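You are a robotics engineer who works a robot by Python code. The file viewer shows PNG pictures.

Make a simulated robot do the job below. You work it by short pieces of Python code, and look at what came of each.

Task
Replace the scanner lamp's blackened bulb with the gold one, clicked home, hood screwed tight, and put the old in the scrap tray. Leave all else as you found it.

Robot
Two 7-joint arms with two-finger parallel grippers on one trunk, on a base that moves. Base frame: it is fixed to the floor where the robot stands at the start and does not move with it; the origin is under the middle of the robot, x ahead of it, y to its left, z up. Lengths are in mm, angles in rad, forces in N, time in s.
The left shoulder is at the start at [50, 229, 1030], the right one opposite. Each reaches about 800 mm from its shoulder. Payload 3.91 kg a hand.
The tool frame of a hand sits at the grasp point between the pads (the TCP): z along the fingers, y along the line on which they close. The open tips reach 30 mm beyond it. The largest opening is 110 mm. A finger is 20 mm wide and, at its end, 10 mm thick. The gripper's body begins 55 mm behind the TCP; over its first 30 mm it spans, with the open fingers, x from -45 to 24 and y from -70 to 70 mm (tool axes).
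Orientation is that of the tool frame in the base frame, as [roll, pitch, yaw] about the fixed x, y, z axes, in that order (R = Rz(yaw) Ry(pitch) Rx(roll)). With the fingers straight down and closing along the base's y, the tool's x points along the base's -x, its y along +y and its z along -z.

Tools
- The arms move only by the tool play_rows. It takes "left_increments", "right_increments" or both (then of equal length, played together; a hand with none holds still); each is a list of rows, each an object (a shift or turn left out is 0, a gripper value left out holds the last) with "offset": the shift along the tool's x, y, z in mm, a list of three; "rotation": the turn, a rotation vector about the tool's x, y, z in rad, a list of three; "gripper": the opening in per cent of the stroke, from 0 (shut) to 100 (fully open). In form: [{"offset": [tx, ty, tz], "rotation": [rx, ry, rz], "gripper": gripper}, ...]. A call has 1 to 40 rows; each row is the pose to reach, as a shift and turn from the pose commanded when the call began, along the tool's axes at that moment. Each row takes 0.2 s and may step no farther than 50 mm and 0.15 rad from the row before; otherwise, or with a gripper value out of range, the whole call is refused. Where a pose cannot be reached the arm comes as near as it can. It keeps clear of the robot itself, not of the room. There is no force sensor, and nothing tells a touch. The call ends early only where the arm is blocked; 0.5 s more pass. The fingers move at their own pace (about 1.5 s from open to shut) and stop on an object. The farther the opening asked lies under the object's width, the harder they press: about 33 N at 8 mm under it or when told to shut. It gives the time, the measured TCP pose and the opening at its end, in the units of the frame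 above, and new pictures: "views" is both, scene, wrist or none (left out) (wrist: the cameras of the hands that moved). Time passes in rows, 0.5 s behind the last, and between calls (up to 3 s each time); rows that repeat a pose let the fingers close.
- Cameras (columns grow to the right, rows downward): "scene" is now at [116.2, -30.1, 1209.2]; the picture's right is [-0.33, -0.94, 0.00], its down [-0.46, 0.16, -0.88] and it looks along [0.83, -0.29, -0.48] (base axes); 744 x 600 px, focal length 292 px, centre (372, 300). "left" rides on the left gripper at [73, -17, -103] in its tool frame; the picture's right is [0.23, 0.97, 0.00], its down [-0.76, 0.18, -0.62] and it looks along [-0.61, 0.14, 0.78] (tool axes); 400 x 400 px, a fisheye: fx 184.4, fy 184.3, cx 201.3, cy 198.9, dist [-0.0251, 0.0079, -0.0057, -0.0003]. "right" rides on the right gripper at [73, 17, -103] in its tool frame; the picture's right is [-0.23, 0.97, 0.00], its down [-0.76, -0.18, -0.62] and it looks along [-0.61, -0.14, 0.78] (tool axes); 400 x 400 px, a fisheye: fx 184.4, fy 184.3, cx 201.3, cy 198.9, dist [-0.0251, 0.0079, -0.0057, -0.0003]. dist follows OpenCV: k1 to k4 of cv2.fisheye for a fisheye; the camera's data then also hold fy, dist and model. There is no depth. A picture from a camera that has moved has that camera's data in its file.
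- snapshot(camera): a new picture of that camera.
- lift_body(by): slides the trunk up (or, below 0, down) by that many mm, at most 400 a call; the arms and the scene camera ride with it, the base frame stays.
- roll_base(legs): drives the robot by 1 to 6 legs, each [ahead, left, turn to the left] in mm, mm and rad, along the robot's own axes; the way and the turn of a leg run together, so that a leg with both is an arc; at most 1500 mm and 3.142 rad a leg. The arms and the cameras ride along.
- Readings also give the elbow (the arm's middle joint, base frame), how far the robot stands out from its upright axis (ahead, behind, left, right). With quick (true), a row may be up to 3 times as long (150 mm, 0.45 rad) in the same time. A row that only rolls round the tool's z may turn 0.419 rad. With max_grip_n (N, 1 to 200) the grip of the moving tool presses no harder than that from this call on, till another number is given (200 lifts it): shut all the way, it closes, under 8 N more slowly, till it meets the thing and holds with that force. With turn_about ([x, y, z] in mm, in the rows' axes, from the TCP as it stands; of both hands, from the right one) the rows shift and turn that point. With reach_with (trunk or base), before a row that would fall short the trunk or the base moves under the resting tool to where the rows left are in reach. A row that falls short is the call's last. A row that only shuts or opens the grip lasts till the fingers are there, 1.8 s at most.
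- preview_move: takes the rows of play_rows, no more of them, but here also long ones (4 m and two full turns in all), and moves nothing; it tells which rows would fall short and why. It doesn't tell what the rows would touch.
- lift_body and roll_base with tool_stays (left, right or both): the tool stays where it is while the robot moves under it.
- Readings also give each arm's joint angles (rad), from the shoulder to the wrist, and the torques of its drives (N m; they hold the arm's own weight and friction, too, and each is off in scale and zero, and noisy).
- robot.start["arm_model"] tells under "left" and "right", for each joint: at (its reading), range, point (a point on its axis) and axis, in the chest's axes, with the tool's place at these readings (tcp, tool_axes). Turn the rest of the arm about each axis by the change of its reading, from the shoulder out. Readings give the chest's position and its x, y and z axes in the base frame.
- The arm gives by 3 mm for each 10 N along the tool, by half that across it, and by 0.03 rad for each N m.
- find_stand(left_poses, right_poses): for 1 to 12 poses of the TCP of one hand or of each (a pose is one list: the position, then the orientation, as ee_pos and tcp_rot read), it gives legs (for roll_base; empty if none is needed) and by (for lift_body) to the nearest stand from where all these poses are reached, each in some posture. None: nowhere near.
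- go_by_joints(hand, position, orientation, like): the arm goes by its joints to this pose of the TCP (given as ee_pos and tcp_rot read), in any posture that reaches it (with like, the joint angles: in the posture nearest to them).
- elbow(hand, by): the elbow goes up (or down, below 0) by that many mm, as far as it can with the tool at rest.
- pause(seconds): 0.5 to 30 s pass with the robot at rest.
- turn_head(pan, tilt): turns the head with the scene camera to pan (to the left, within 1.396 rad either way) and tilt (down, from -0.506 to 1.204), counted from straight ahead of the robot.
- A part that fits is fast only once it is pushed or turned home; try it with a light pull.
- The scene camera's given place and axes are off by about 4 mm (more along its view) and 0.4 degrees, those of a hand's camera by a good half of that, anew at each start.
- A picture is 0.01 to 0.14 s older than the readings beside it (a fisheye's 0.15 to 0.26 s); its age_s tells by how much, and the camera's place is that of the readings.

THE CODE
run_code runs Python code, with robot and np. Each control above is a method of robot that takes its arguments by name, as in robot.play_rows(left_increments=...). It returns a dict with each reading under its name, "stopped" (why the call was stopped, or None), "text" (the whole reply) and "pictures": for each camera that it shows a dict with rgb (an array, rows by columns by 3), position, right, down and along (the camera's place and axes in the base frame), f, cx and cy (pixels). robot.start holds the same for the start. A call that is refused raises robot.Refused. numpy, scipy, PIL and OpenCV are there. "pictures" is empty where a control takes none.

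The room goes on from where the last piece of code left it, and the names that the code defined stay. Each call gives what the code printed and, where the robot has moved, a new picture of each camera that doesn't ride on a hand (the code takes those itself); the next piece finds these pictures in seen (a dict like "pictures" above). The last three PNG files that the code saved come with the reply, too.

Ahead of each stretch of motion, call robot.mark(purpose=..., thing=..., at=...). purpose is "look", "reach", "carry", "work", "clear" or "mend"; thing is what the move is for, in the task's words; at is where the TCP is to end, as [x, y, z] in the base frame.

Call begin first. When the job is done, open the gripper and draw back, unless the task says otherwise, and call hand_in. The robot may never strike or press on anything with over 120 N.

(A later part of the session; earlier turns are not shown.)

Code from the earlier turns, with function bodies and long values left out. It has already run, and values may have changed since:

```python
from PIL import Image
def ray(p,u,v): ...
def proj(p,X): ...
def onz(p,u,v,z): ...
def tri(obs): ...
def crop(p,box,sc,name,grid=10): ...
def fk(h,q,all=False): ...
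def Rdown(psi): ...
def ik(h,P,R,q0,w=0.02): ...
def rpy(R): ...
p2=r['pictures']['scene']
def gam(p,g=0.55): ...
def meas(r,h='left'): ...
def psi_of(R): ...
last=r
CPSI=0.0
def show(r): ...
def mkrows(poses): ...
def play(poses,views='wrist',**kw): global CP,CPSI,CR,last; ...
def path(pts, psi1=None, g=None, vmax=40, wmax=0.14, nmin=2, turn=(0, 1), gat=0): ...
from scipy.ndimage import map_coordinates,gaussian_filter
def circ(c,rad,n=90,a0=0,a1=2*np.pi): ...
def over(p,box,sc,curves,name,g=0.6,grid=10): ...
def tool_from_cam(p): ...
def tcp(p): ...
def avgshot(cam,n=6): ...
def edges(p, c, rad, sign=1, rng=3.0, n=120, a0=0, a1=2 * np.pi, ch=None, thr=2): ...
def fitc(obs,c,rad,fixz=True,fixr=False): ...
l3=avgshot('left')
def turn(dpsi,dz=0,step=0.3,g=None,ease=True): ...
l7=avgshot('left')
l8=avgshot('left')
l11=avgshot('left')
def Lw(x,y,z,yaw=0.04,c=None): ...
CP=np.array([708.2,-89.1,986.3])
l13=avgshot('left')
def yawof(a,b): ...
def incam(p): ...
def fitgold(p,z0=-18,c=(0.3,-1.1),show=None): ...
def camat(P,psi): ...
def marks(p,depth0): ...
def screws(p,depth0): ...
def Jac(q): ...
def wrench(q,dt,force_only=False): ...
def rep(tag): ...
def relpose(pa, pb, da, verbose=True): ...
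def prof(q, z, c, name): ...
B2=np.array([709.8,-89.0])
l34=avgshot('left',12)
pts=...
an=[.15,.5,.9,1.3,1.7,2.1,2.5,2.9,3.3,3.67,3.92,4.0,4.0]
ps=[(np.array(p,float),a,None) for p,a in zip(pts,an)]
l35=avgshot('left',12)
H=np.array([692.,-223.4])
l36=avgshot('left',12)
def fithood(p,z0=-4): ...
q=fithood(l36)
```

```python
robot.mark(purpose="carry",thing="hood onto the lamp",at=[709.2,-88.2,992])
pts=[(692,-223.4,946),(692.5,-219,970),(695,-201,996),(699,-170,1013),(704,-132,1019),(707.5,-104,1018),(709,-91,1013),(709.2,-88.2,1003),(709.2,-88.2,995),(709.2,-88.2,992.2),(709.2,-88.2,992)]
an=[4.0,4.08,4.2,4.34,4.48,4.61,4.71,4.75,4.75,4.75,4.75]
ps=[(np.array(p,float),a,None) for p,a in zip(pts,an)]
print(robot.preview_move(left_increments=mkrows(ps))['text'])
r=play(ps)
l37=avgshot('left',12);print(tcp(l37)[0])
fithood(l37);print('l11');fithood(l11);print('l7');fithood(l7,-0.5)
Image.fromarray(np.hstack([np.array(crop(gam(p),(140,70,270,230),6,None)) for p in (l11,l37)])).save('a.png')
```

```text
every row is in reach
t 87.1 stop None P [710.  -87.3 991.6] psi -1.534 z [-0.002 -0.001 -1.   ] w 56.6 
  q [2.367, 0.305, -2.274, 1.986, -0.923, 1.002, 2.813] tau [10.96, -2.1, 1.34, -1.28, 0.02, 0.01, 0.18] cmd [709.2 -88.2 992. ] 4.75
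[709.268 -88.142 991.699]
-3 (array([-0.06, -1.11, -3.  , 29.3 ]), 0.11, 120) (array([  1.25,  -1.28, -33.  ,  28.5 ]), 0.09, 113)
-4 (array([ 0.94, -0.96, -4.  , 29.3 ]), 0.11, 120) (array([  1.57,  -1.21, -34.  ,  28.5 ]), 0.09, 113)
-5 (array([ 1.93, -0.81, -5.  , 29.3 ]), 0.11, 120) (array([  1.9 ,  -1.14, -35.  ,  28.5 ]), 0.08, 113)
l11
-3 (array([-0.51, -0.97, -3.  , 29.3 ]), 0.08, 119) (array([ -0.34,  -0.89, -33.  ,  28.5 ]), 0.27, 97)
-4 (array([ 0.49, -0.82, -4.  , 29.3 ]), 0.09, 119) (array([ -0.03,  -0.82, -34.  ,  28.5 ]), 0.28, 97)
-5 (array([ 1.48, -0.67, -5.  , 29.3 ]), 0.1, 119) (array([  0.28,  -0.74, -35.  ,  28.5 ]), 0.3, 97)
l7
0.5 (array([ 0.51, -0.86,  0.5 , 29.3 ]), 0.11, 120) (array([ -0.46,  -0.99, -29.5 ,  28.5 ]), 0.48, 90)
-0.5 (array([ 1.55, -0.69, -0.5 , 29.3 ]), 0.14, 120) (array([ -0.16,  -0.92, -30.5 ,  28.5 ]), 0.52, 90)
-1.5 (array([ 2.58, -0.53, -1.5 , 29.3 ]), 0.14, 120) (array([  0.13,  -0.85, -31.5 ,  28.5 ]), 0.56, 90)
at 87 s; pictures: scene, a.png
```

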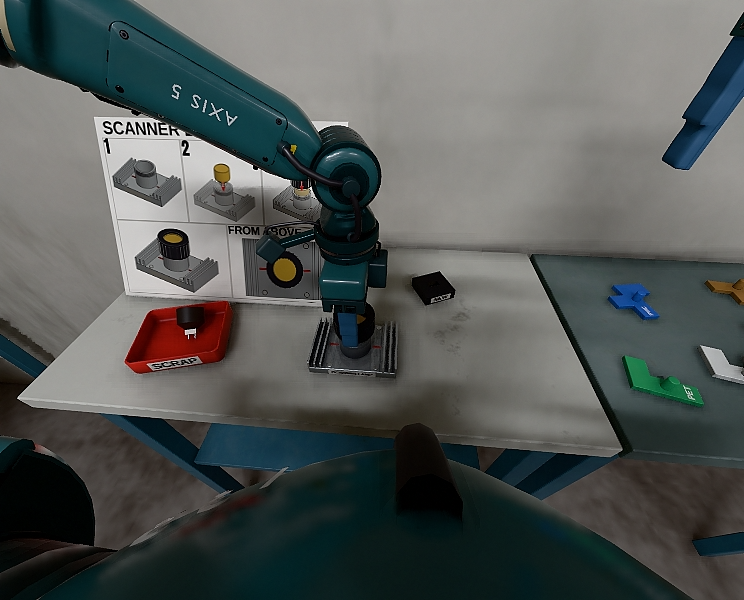

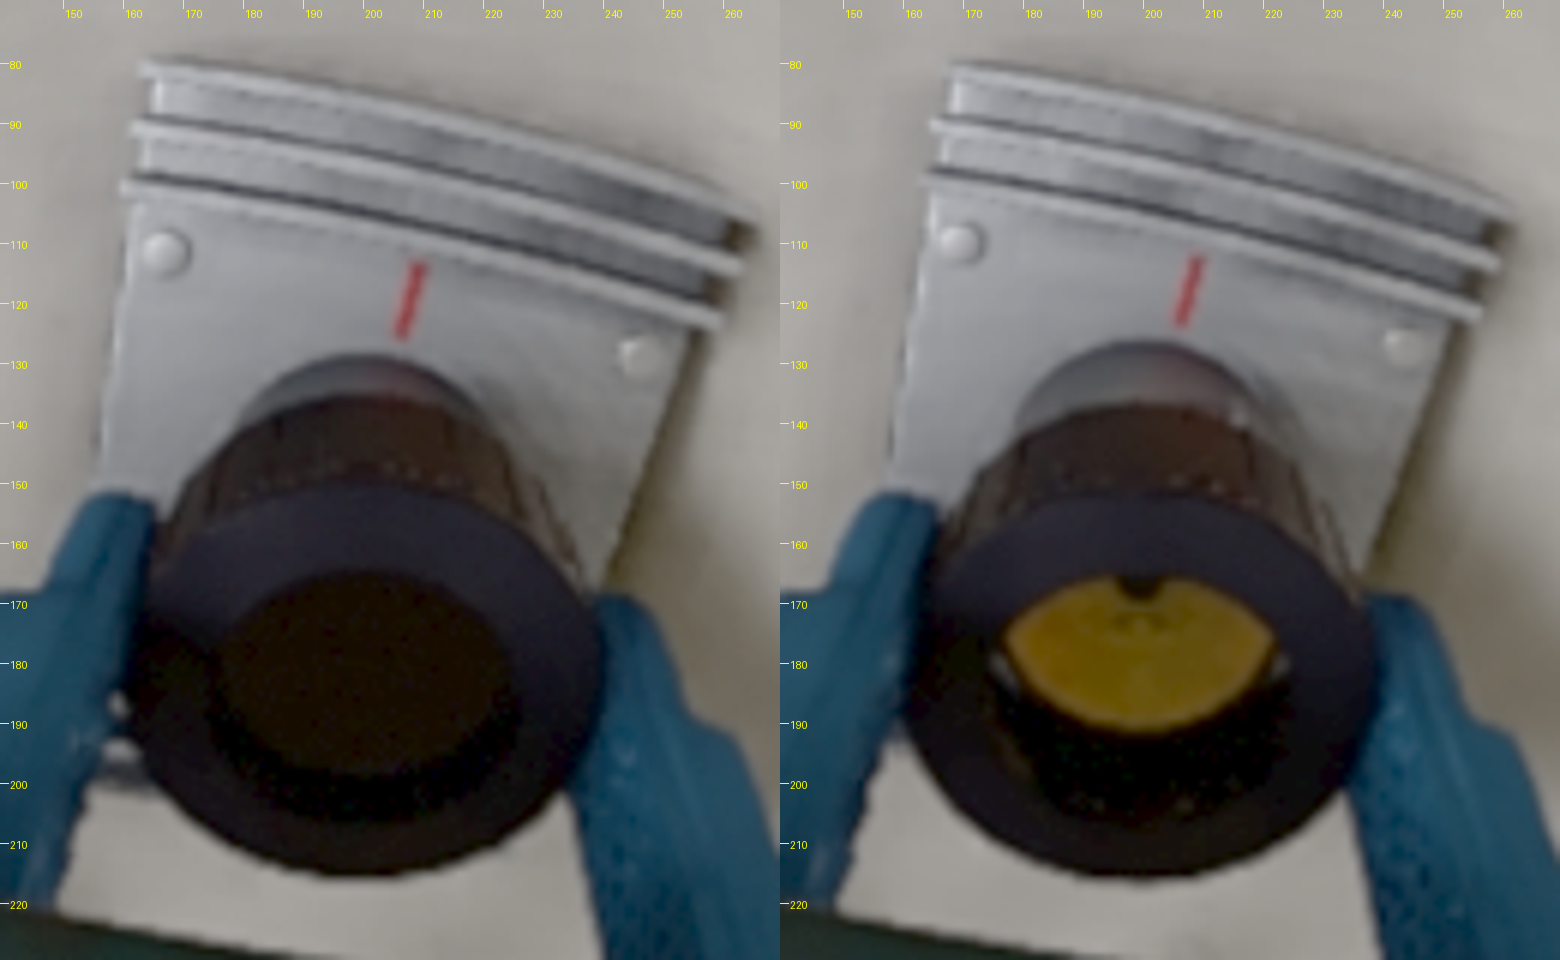

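```python
def neck(p,d):
    q=incam(p);c=np.array([0.5,-.6,-d])
    for i in range(2):
        E=edges(q,c,23.5,a0=2.4,a1=4.3,thr=2,rng=3);x=fitc([(q,E)],c,23.5,fixr=True);c[:2]=x[0][:2]
    ss=[]
    for sy in (-1,1):
        cc=np.array([-33.5,sy*38.5-.8,-d+1])
        for it in range(3):
            E=edges(q,cc,3.8,sign=0,rng=2,n=40,thr=1);y=fitc([(q,E)],cc,3.8);cc[:2]=y[0][:2]
        ss.append(cc.copy())
    return x,ss,np.linalg.norm(ss[0]-ss[1]).round(2)
print('l7',neck(l7,973.3-914));print('l11',neck(l11,981.5-914));print('l37',neck(l37,991.7-914))
```

```text
l7 ((array([ -0.69,  -1.3 , -59.3 ,  23.5 ]), 0.14, 120), [array([-33.96, -39.07, -58.3 ]), array([-34.05,  37.27, -58.3 ])], np.float64(76.34))
l11 ((array([ -0.29,  -1.25, -67.5 ,  23.5 ]), 0.1, 120), [array([-33.54, -39.49, -66.5 ]), array([-34.37,  36.8 , -66.5 ])], np.float64(76.29))
l37 ((array([  0.37,  -1.26, -77.7 ,  23.5 ]), 0.1, 120), [array([-33.35, -39.65, -76.7 ]), array([-32.8 ,  36.63, -76.7 ])], np.float64(76.28))
at 87 s; pictures: none, as the robot has not moved
```

```python
AX=np.array([709.45,-88.8]);OFF=1.4
def hp_(psi,z,off): return np.array([*(AX-off*np.array([np.cos(psi),np.sin(psi)])),z])
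robot.mark(purpose="work",thing="screw the hood on",at=hp_(4.75,980,OFF).tolist())
r=play([(hp_(4.75,z,OFF),4.75,None) for z in (990,987,984,981,980,980)])
l38=avgshot('left',12);print(tcp(l38)[0])
print(neck(l38,last['left_ee_pos'][2]-914));fithood(l38)
Image.fromarray(np.hstack([np.array(crop(gam(p),(140,70,270,230),6,None)) for p in (l11,l38)])).save('a.png')
```

```text
t 88.4 stop None P [710.3 -86.3 984.4] psi -1.535 z [ 0.002  0.001 -1.   ] w 56.6 
  q [2.353, 0.3, -2.288, 1.991, -0.941, 0.981, 2.82] tau [9.02, -2.49, 0.55, -0.22, 0.1, -0.28, 0.13] cmd [709.4 -87.4 980. ] 4.75
[709.676 -86.129 984.168]
((array([  1.65,  -0.93, -70.4 ,  23.5 ]), 0.13, 120), [array([-32.14, -39.88, -69.4 ]), array([-31.85,  37.31, -69.4 ])], np.float64(77.19))
-3 (array([-0.07, -1.06, -3.  , 29.3 ]), 0.12, 120) (array([ -0.16,  -0.64, -33.  ,  28.5 ]), 1.19, 87)
-4 (array([ 0.93, -0.91, -4.  , 29.3 ]), 0.11, 120) (array([  0.12,  -0.58, -34.  ,  28.5 ]), 1.24, 87)
-5 (array([ 1.93, -0.77, -5.  , 29.3 ]), 0.13, 120) (array([  0.41,  -0.52, -35.  ,  28.5 ]), 1.29, 87)
at 88 s; pictures: scene, a.png
```

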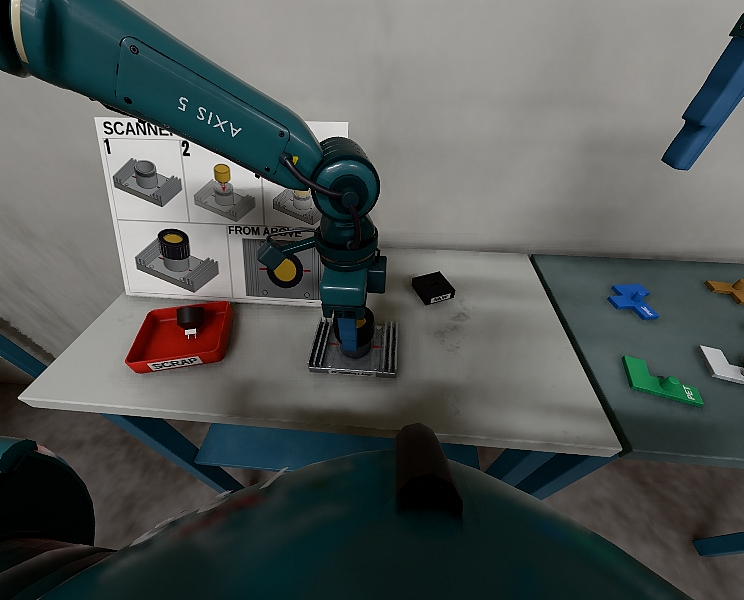

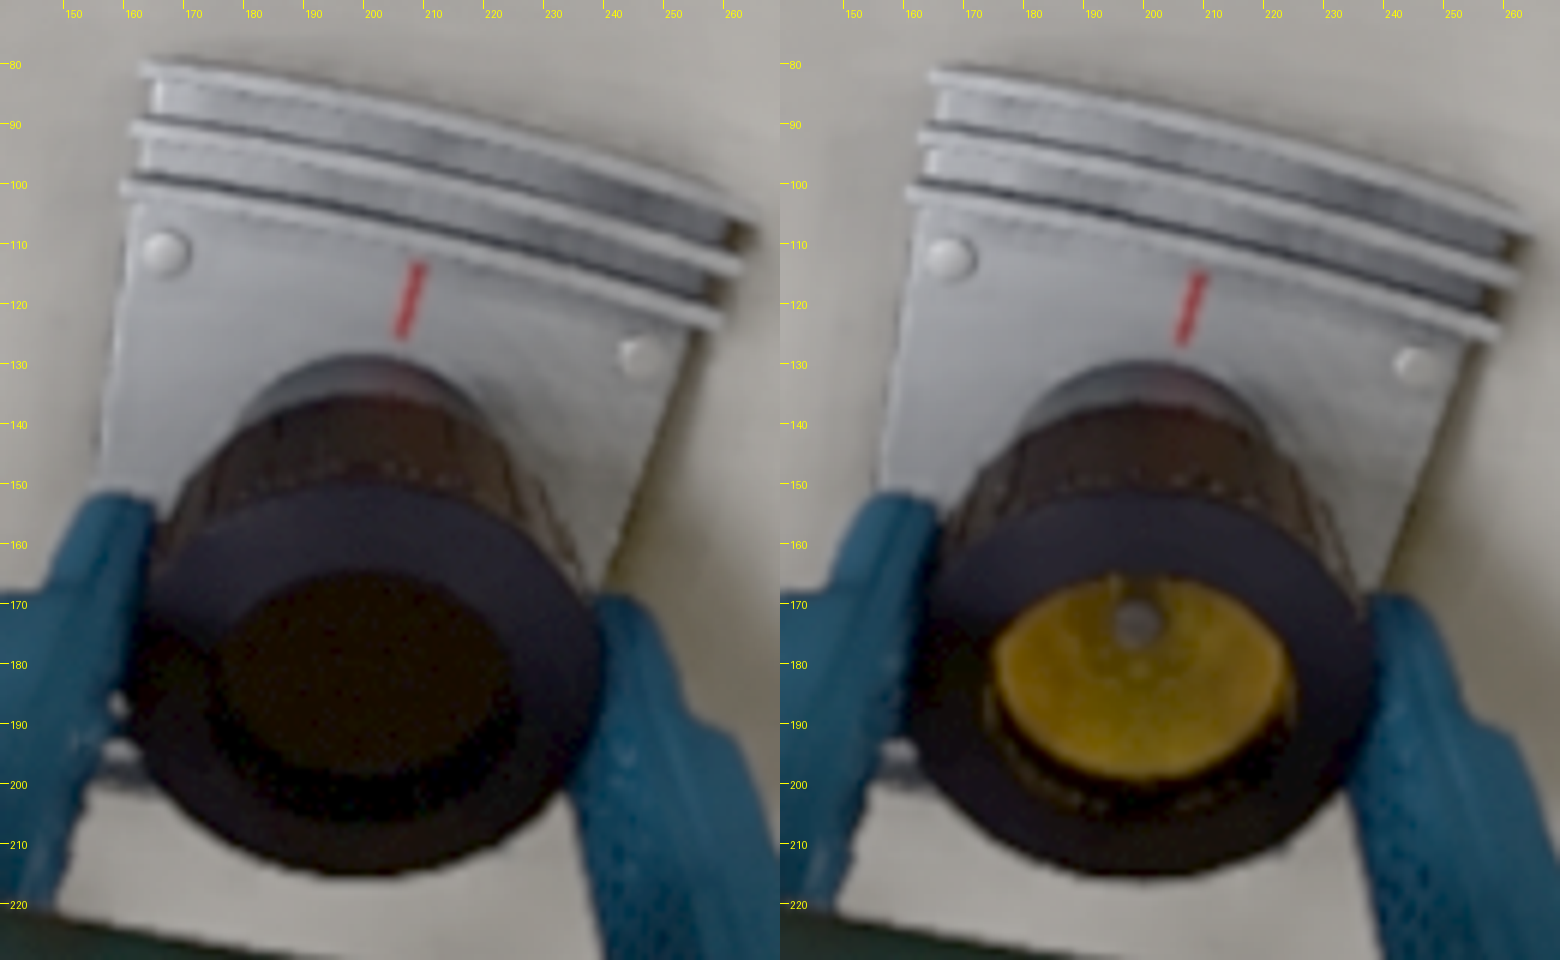

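```python
def stroke(dpsi,dz,off,step=.4,slowend=False):
    n=int(np.ceil(abs(dpsi)/step))+1;v=np.ones(n);v[0]=v[-1]=.5
    if slowend: v=np.r_[v,.15]
    t=np.cumsum(v)/v.sum()
    return [(hp_(CPSI+dpsi*u,CP[2]+dz*u,off),CPSI+dpsi*u,None) for u in t]
r=play(stroke(-5.6,-1.8,OFF,slowend=True));tin=5.6
l39=avgshot('left',12);print(tcp(l39)[0])
Image.fromarray(np.hstack([np.array(crop(gam(p),(130,70,280,230),6,None)) for p in (l8,l39)])).save('a.png')
```

```text
t 92.0 stop None P [709.9 -86.7 982.2] psi -0.847 z [ 0.002 -0.001 -1.   ] w 56.6 
  q [1.847, 0.522, -1.723, 1.998, -1.358, 1.461, -2.543] tau [9.15, -3.24, 1.09, 1.52, 0.52, 0.49, 0.06] cmd [708.5 -87.7 978.2] -0.85
[709.047 -87.626 981.062]
at 92 s; pictures: scene, a.png
```

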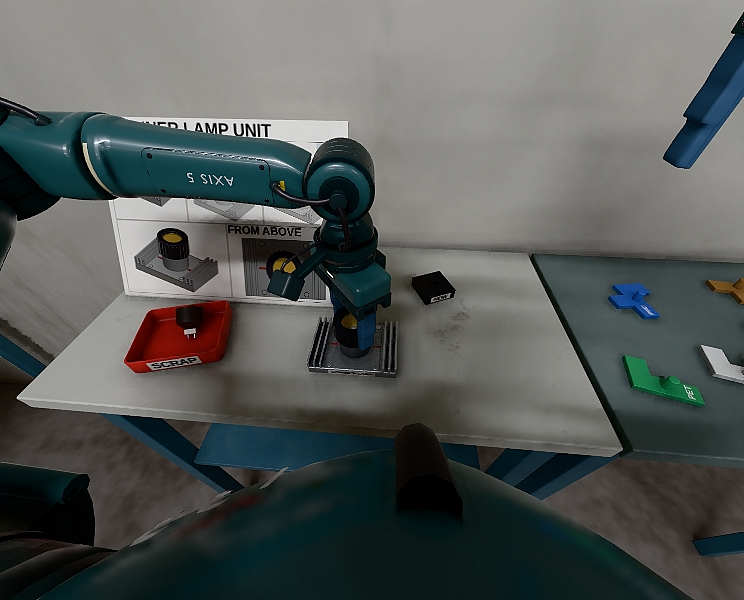

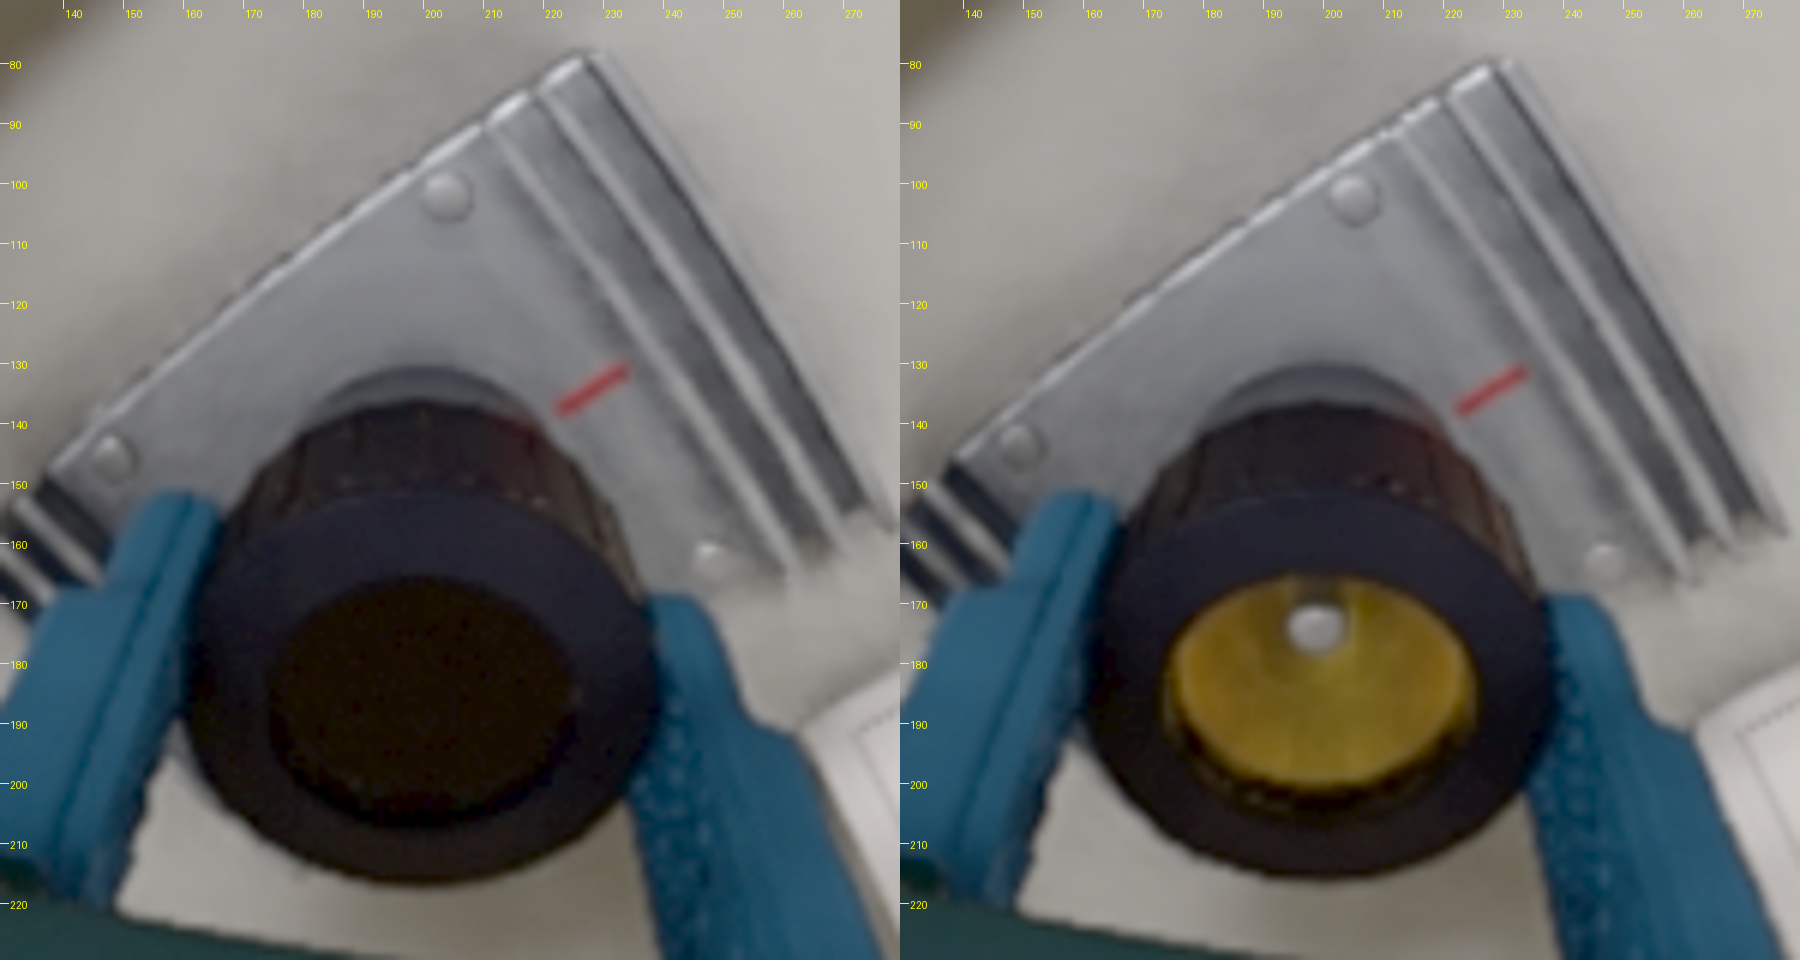

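```python
def regrip(psi1,z1):
    d=psi1-CPSI;n=int(np.ceil(abs(d)/.41))+1;v=np.ones(n);v[0]=v[-1]=.5;t=np.cumsum(v)/v.sum()
    T=np.array([*AX,z1])
    ps=[(CP,CPSI,62)]+[(CP+(T-CP)*u,CPSI+d*u,None) for u in t]
    return ps+[(T,psi1,0)]
AX=np.array([709.6,-88.9])
for k in range(2):
    r=play(regrip(4.75,978.0-1.8*k))
    if r['stopped']: break
    r=play(stroke(-5.6,-3.2,0,slowend=True));tin+=5.6
    if r['stopped']: break
    p=avgshot('left',12);globals()['l4%d'%k]=p;print(tin,tcp(p)[0])
Image.fromarray(np.hstack([np.array(crop(gam(p),(130,70,280,230),4,None)) for p in (l3,l40,l41)])).save('a.png')
```

```text
t 96.8 stop None P [709.8 -87.7 979.6] psi -1.534 z [ 0.002  0.003 -1.   ] w 57.1 
  q [2.334, 0.305, -2.272, 1.995, -0.97, 0.986, 2.845] tau [10.77, -2.63, 1.55, -0.16, 0.52, 0.24, 0.14] cmd [709.6 -88.9 978. ] 4.75
t 100.3 stop None P [709.  -87.2 976.9] psi -0.847 z [ 0.001  0.003 -1.   ] w 57.1 
  q [1.831, 0.515, -1.719, 1.993, -1.37, 1.466, -2.539] tau [10.19, -3.96, 2.15, 0.7, 0.03, -0.71, 0.04] cmd [709.6 -88.9 974.8] -0.85
11.2 [710.011 -87.658 978.287]
t 105.2 stop None P [709.3 -87.5 976.4] psi -1.532 z [ 0.003 -0.001 -1.   ] w 57.1 
  q [2.309, 0.318, -2.257, 1.998, -1.002, 0.995, 2.869] tau [11.14, -1.79, 1.4, -0.92, 0.11, 0.09, 0.12] cmd [709.6 -88.9 976.2] 4.75
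t 108.8 stop None P [709.5 -87.3 974.9] psi -0.855 z [ 0.004  0.005 -1.   ] w 57.1 
  q [1.813, 0.517, -1.714, 1.997, -1.391, 1.466, -2.541] tau [9.89, -3.17, 1.62, 1.53, 0.34, 0.02, 0.08] cmd [709.6 -88.9 973. ] -0.85
16.799999999999997 [709.705 -88.    975.07 ]
at 109 s; pictures: scene, a.png
```

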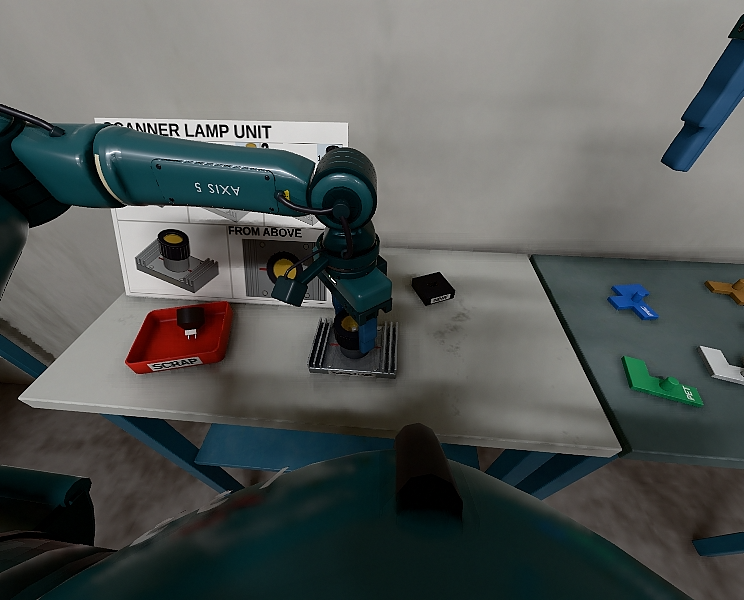

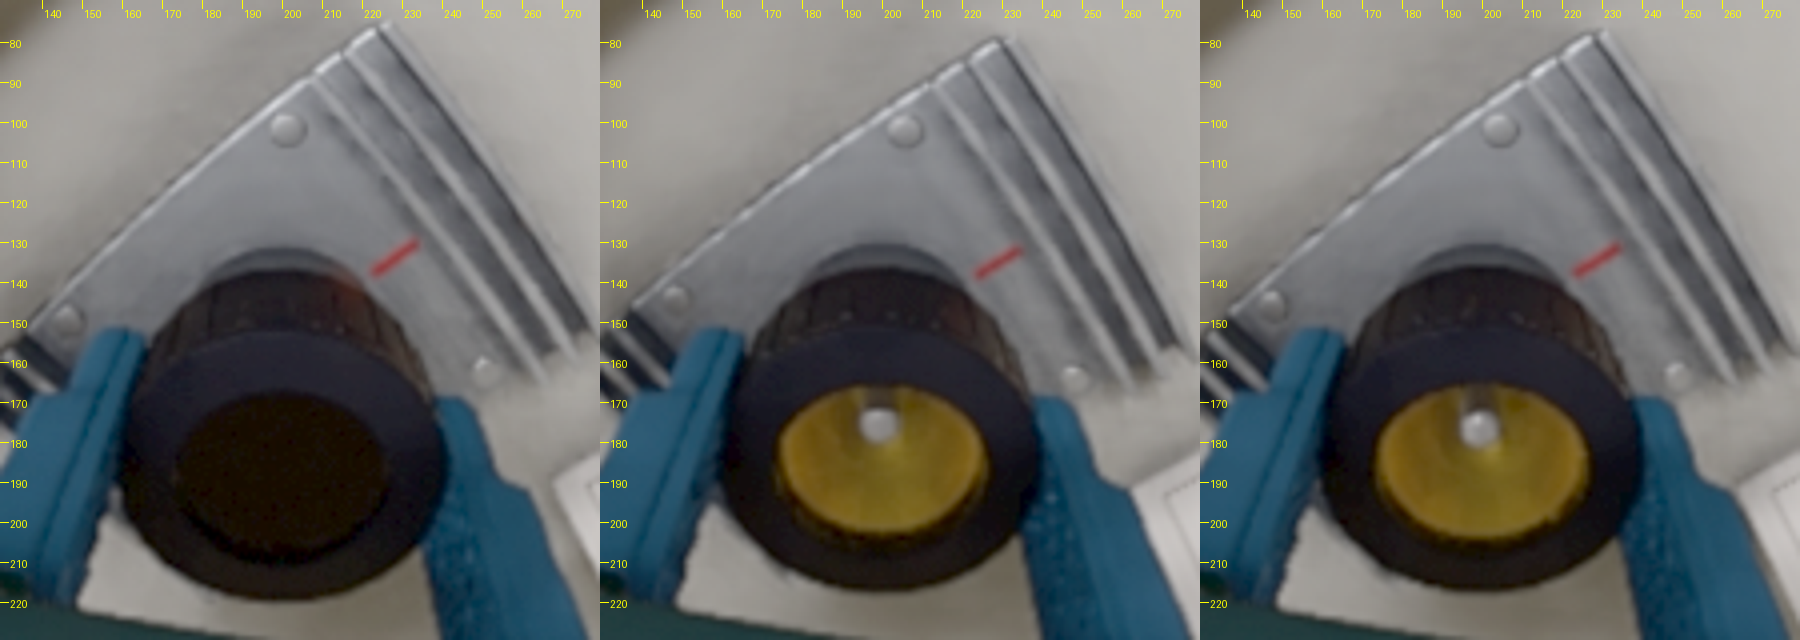

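```python
def gaps(p,gold):
    a=p['fl'][:,196:204,:].mean(1);v=np.arange(400)
    from scipy.interpolate import CubicSpline
    vv=np.arange(120,226,.02)
    def ed(sig,lo_,hi_,sg):
        d=CubicSpline(v,gaussian_filter(sig,.5))(vv,1)*sg;m=(vv>lo_)&(vv<hi_);return round(vv[m][d[m].argmax()],2)
    L=a.mean(1)
    far=ed(L,212,224,1);bulb=ed(a[:,0],195,209,-1);nk=ed(L,124,133,-1);bot=ed(L,133.5,139,-1)
    return dict(far=far,bulb=bulb,gap=round(far-bulb,2),neck=nk,bot=bot,g2=round(bot-nk,2))
for n in ['l3','l4','l7','l8','l10','l11','l38','l39','l40','l41']: print(n,gaps(globals()[n],0))
```

```text
l3 {'far': np.float64(220.32), 'bulb': np.float64(207.18), 'gap': np.float64(13.14), 'neck': np.float64(131.36), 'bot': np.float64(136.64), 'g2': np.float64(5.28)}
l4 {'far': np.float64(220.34), 'bulb': np.float64(206.38), 'gap': np.float64(13.96), 'neck': np.float64(131.32), 'bot': np.float64(136.64), 'g2': np.float64(5.32)}
l7 {'far': np.float64(220.22), 'bulb': np.float64(204.48), 'gap': np.float64(15.74), 'neck': np.float64(130.5), 'bot': np.float64(136.66), 'g2': np.float64(6.16)}
l8 {'far': np.float64(217.76), 'bulb': np.float64(204.38), 'gap': np.float64(13.38), 'neck': np.float64(130.42), 'bot': np.float64(135.86), 'g2': np.float64(5.44)}
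l10 {'far': np.float64(217.72), 'bulb': np.float64(200.68), 'gap': np.float64(17.04), 'neck': np.float64(130.12), 'bot': np.float64(136.0), 'g2': np.float64(5.88)}
l11 {'far': np.float64(216.38), 'bulb': np.float64(198.4), 'gap': np.float64(17.98), 'neck': np.float64(128.38), 'bot': np.float64(134.94), 'g2': np.float64(6.56)}
l38 {'far': np.float64(216.62), 'bulb': np.float64(198.64), 'gap': np.float64(17.98), 'neck': np.float64(129.46), 'bot': np.float64(136.46), 'g2': np.float64(7.0)}
l39 {'far': np.float64(216.66), 'bulb': np.float64(199.82), 'gap': np.float64(16.84), 'neck': np.float64(129.98), 'bot': np.float64(136.38), 'g2': np.float64(6.4)}
l40 {'far': np.float64(217.84), 'bulb': np.float64(202.22), 'gap': np.float64(15.62), 'neck': np.float64(130.36), 'bot': np.float64(135.92), 'g2': np.float64(5.56)}
l41 {'far': np.float64(217.82), 'bulb': np.float64(203.72), 'gap': np.float64(14.1), 'neck': np.float64(130.4), 'bot': np.float64(135.68), 'g2': np.float64(5.28)}
at 109 s; pictures: none, as the robot has not moved
```

```python
robot.mark(purpose="work",thing="screw the hood tight",at=[*AX,973])
r=play(regrip(3.14,973.8))
def wrap(a): return (a+np.pi)%(2*np.pi)-np.pi
def tight():
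    P,R=meas(last);lag=wrap(psi_of(R)-CPSI);t=last['left_joint torques'][6]-0.12
    print('   turned',round(tin,2),'lag',round(lag,3),'torque',round(t,2));return t,lag
r=play(stroke(-1.5,-1.5,0,step=.3));tin+=1.5
t,lag=tight()
while t>-0.35 and tin<19.9 and r['stopped'] is None:
    r=play(stroke(-0.36,-0.1,0,step=.13));tin+=.36
    t,lag=tight()
l42=avgshot('left',12);print(gaps(l42,1))
crop(gam(l42,.5),(130,70,280,230),7,'a.png')
```

```text
t 113.1 stop None P [709.2 -88.9 974.5] psi 3.141 z [ 0.  0. -1.] w 56.6 
  q [2.107, 0.436, -2.035, 1.998, -1.196, 1.196, 1.372] tau [11.61, -2.56, 2.06, -0.35, 0.08, 0.11, 0.13] cmd [709.6 -88.9 973.8] 3.14
t 114.9 stop None P [708.9 -85.7 973.7] psi 1.637 z [-0.002  0.001 -1.   ] w 56.6 
  q [1.97, 0.485, -1.888, 1.995, -1.292, 1.321, -0.089] tau [11.4, -4.25, 3.02, -0.09, -0.01, -0.78, 0.05] cmd [709.6 -88.9 972.3] 1.64
   turned 18.3 lag -0.003 torque -0.07
t 116.0 stop None P [709.1 -85.7 973.6] psi 1.287 z [ 0.    -0.001 -1.   ] w 56.6 
  q [1.948, 0.492, -1.868, 1.995, -1.307, 1.339, -0.435] tau [10.61, -2.84, 2.19, 0.33, -0.02, 0.04, -0.16] cmd [709.6 -88.9 972.2] 1.28
   turned 18.66 lag 0.007 torque -0.28
t 117.1 stop None P [711.2 -86.5 972.1] psi 0.955 z [ 0. -0. -1.] w 57.1 
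  q [1.916, 0.503, -1.834, 1.995, -1.328, 1.368, -0.759] tau [10.21, -6.58, 2.55, 2.04, 0.56, -0.31, -0.96] cmd [709.6 -88.9 972.1] 0.92
   turned 19.02 lag 0.035 torque -1.08
{'far': np.float64(217.8), 'bulb': np.float64(203.74), 'gap': np.float64(14.06), 'neck': np.float64(129.44), 'bot': np.float64(134.36), 'g2': np.float64(4.92)}
at 117 s; pictures: scene, a.png
```

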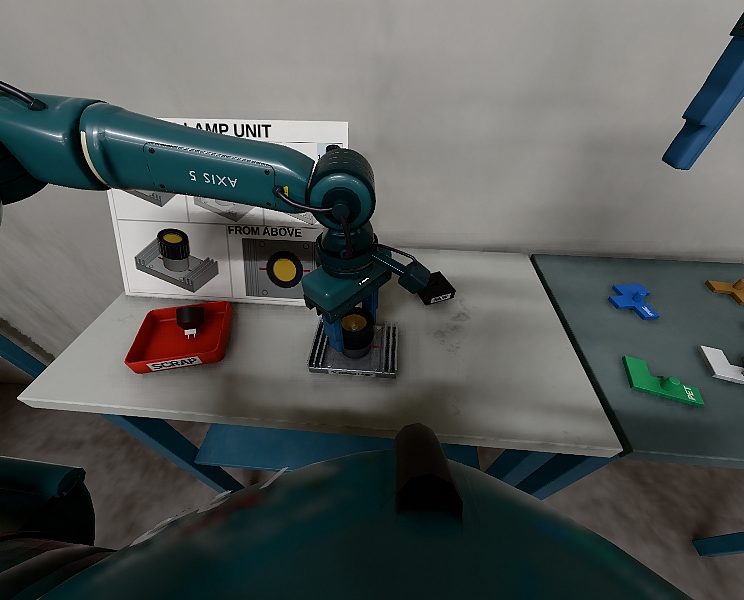

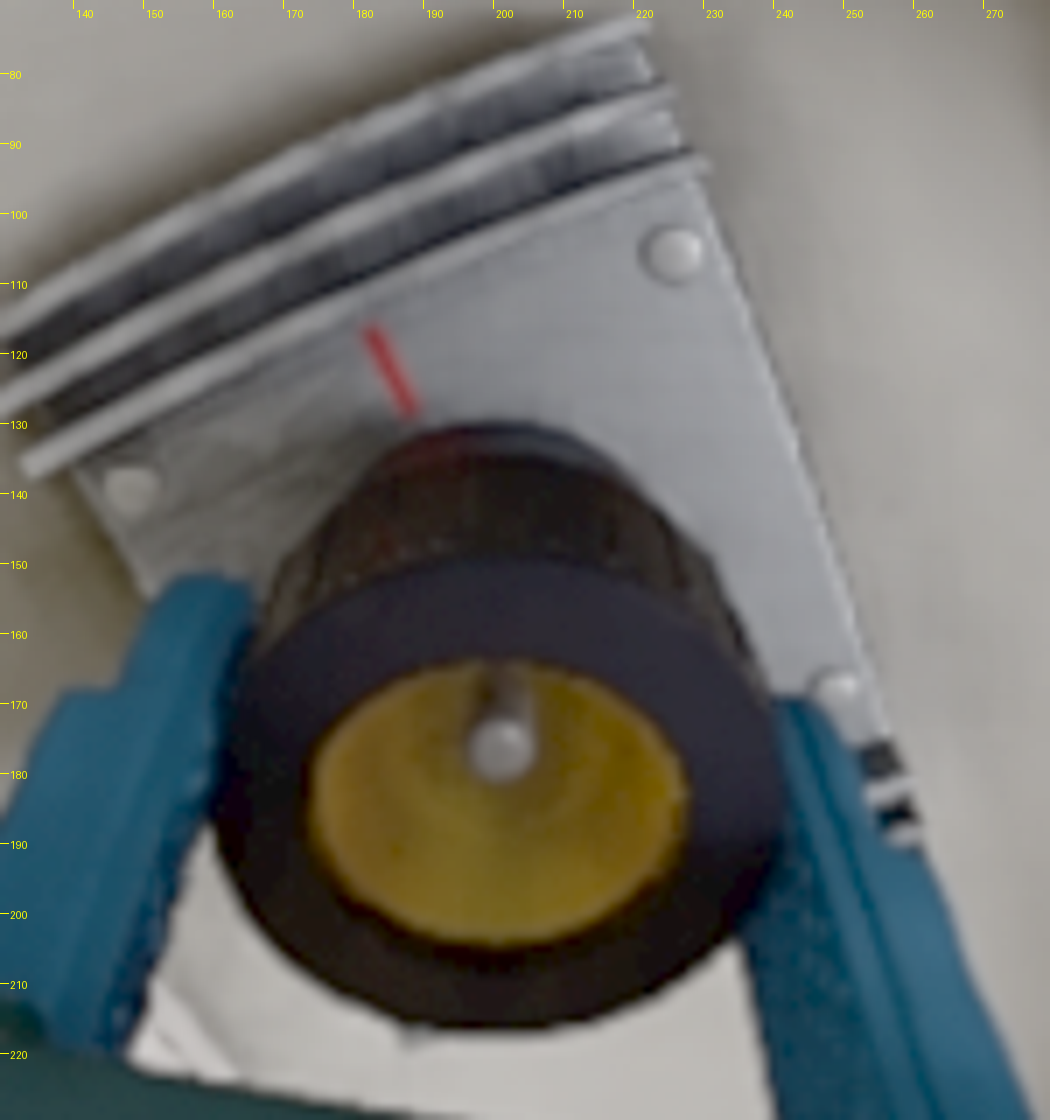

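```python
l42=avgshot('left',24)
r=play([(CP,CPSI-.05,None),(CP,CPSI-.1,None),(CP,CPSI-.11,None)]);tin+=.11;tight()
l43=avgshot('left',24)
def ribs(p):
    q=incam(p);Ef=edges(q,(0,-.8,-2.5),29,a0=-0.9,a1=0.9,thr=3,rng=4);c=fitc([(q,Ef)],(0,0,-2.5),29.3,fixr=True)[0]
    a=np.arange(2.3,4.4,.004);rows=[]
    for z in np.arange(-2,-32,-.25):
        uv=proj(q,np.stack([c[0]+28.6*np.cos(a),c[1]+28.6*np.sin(a),z+0*a],1));rows.append(map_coordinates(p['fl'].mean(2),[uv[:,1],uv[:,0]],order=3))
    return np.array(rows),c
A,ca=ribs(l42);B_,cb=ribs(l43);print(ca,cb,gaps(l43,1))
im=np.vstack([A,B_]);im=np.clip(im/25*255,0,255).astype(np.uint8)
Image.fromarray(im).resize((im.shape[1]*3,im.shape[0]*3)).save('a.png')
a=A[20:90].mean(0);b=B_[20:90].mean(0);a=a-gaussian_filter(a,25);b=b-gaussian_filter(b,25)
print([(round(k*.004,3),round(float(np.corrcoef(a[60:-60],np.roll(b,k)[60:-60])[0,1]),2)) for k in range(-40,41,4)])
Image.fromarray(np.hstack([np.array(crop(gam(p,.45),(140,100,260,230),7,None)) for p in (l42,l43)])).save('b.png')
```

```text
t 117.9 stop None P [710.6 -86.8 972.6] psi 0.846 z [ 0.002 -0.    -1.   ] w 57.2 
  q [1.908, 0.501, -1.824, 1.997, -1.335, 1.377, -0.86] tau [10.84, -5.69, 2.93, 1.71, 0.65, -0.05, -0.8] cmd [709.6 -88.9 972.1] 0.81
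   turned 19.13 lag 0.036 torque -0.92
[ 0.62 -0.43 -2.5  29.3 ] [ 1.63 -0.38 -2.5  29.3 ] {'far': np.float64(219.1), 'bulb': np.float64(204.68), 'gap': np.float64(14.42), 'neck': np.float64(130.26), 'bot': np.float64(134.98), 'g2': np.float64(4.72)}
[(-0.16, 0.27), (-0.144, 0.49), (-0.128, 0.64), (-0.112, 0.67), (-0.096, 0.57), (-0.08, 0.38), (-0.064, 0.12), (-0.048, -0.14), (-0.032, -0.35), (-0.016, -0.46), (0.0, -0.46), (0.016, -0.39), (0.032, -0.32), (0.048, -0.27), (0.064, -0.28), (0.08, -0.32), (0.096, -0.36), (0.112, -0.33), (0.128, -0.21), (0.144, -0.0), (0.16, 0.24)]
at 118 s; pictures: scene, a.png, b.png
```

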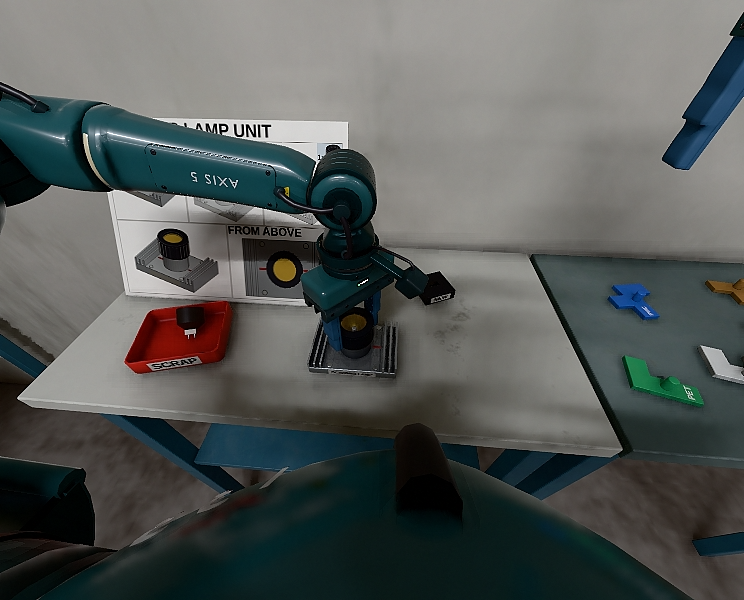

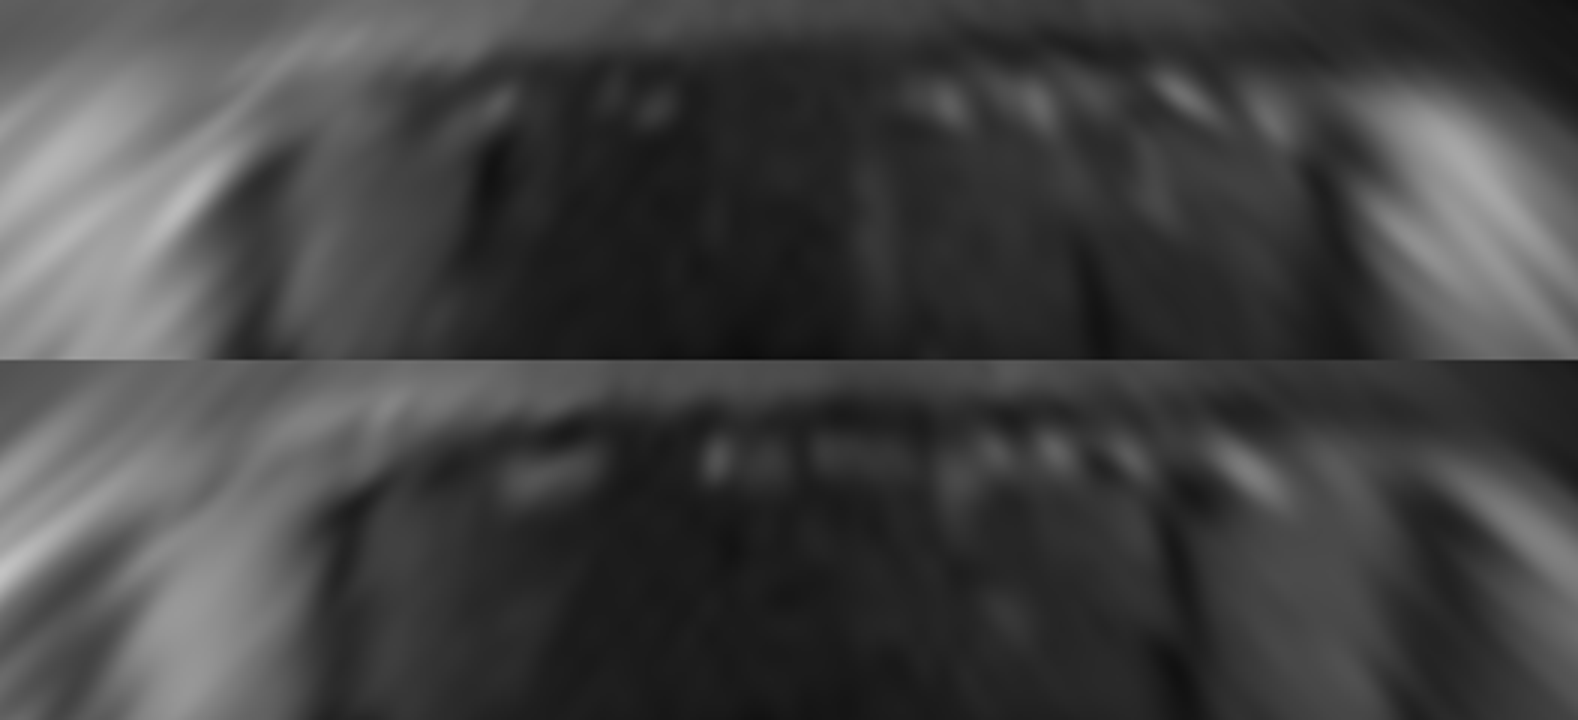

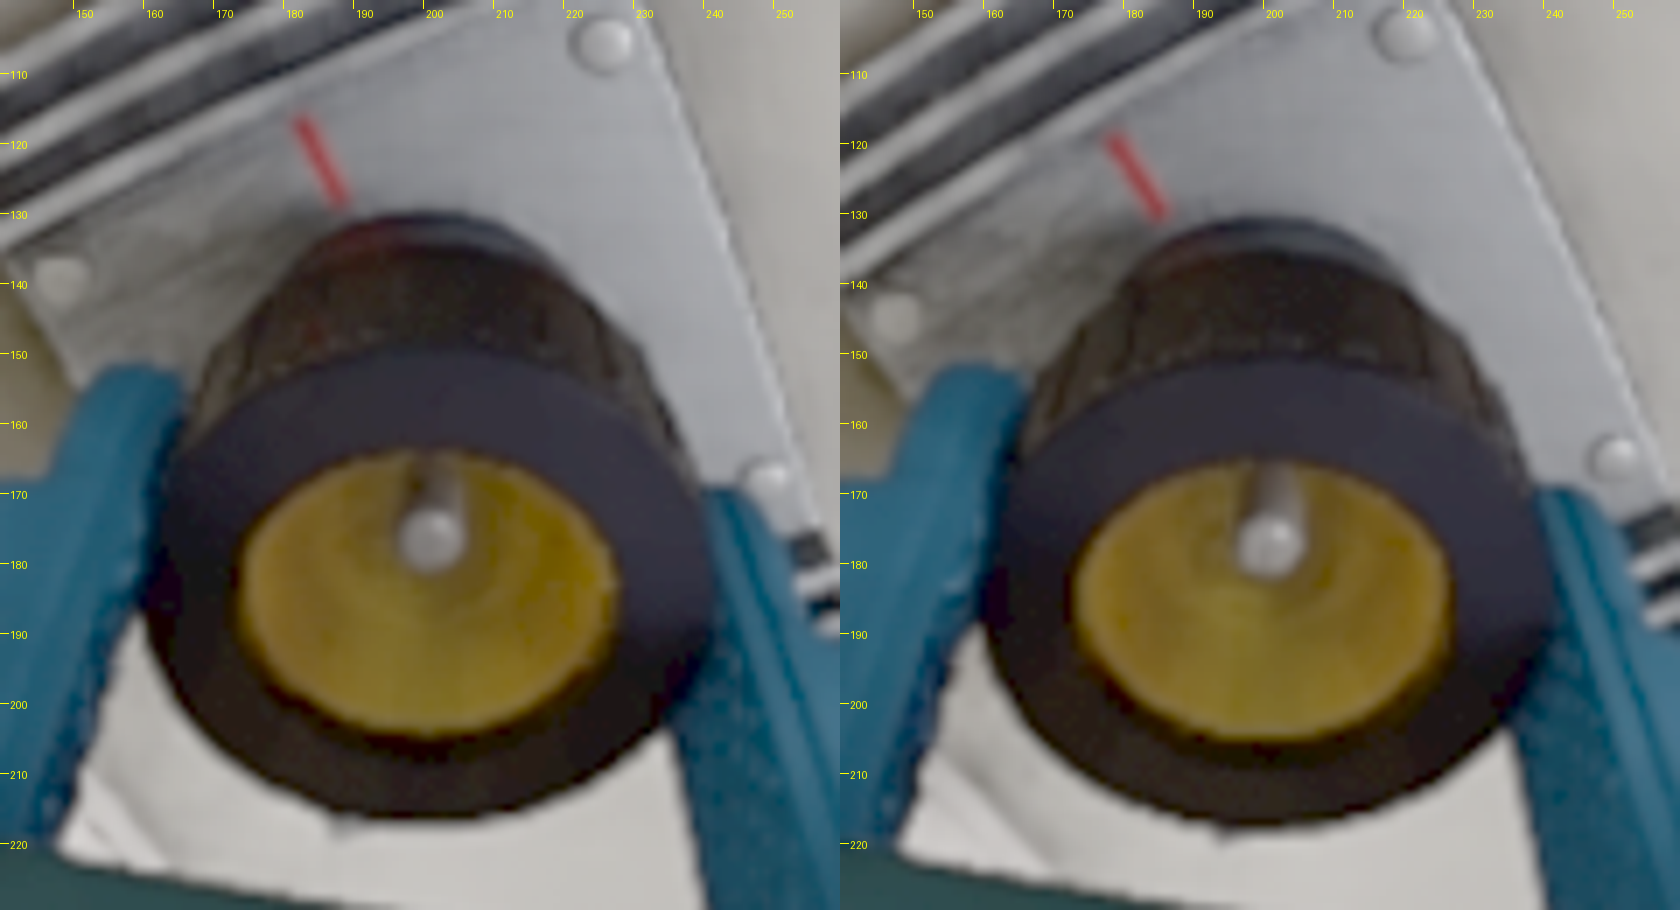

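```python
robot.mark(purpose="clear",thing="scanner lamp",at=[660,-10,1100])
ps=[(CP,CPSI,64)]+[(np.array(p,float),a,g) for p,a,g in [((709.6,-88.9,985),.81,100),((709.6,-88.9,1012),.78,None),((704,-81,1045),.68,None),((690,-59,1072),.54,None),((674,-33,1090),.41,None),((663,-15,1098),.32,None),((660,-10,1100),.3,None)]]
r=play(ps)
pe=avgshot('scene',8);le=avgshot('left',8)
Image.fromarray(np.hstack([np.array(crop(gam(p),(300,295,405,385),8,None)) for p in (p2,pe)])).save('a.png')
Image.fromarray(np.vstack([np.array(crop(gam(p,.7),(100,230,480,400),4,None,grid=20)) for p in (p2,pe)])).save('b.png')
crop(gam(le,.7),(0,0,400,400),3,'c.png',grid=20)
```

```text
t 120.1 stop None P [ 657.8   -6.7 1101.6] psi 0.296 z [ 0.006 -0.003 -1.   ] w 110.1 
  q [2.107, 0.806, -1.567, 2.14, -1.051, 1.689, -1.48] tau [9.43, -5.71, 1.78, -1.11, 0.13, 0.17, 0.18] cmd [ 660.  -10. 1100.] 0.3
at 120 s; pictures: scene, a.png, b.png, c.png
```

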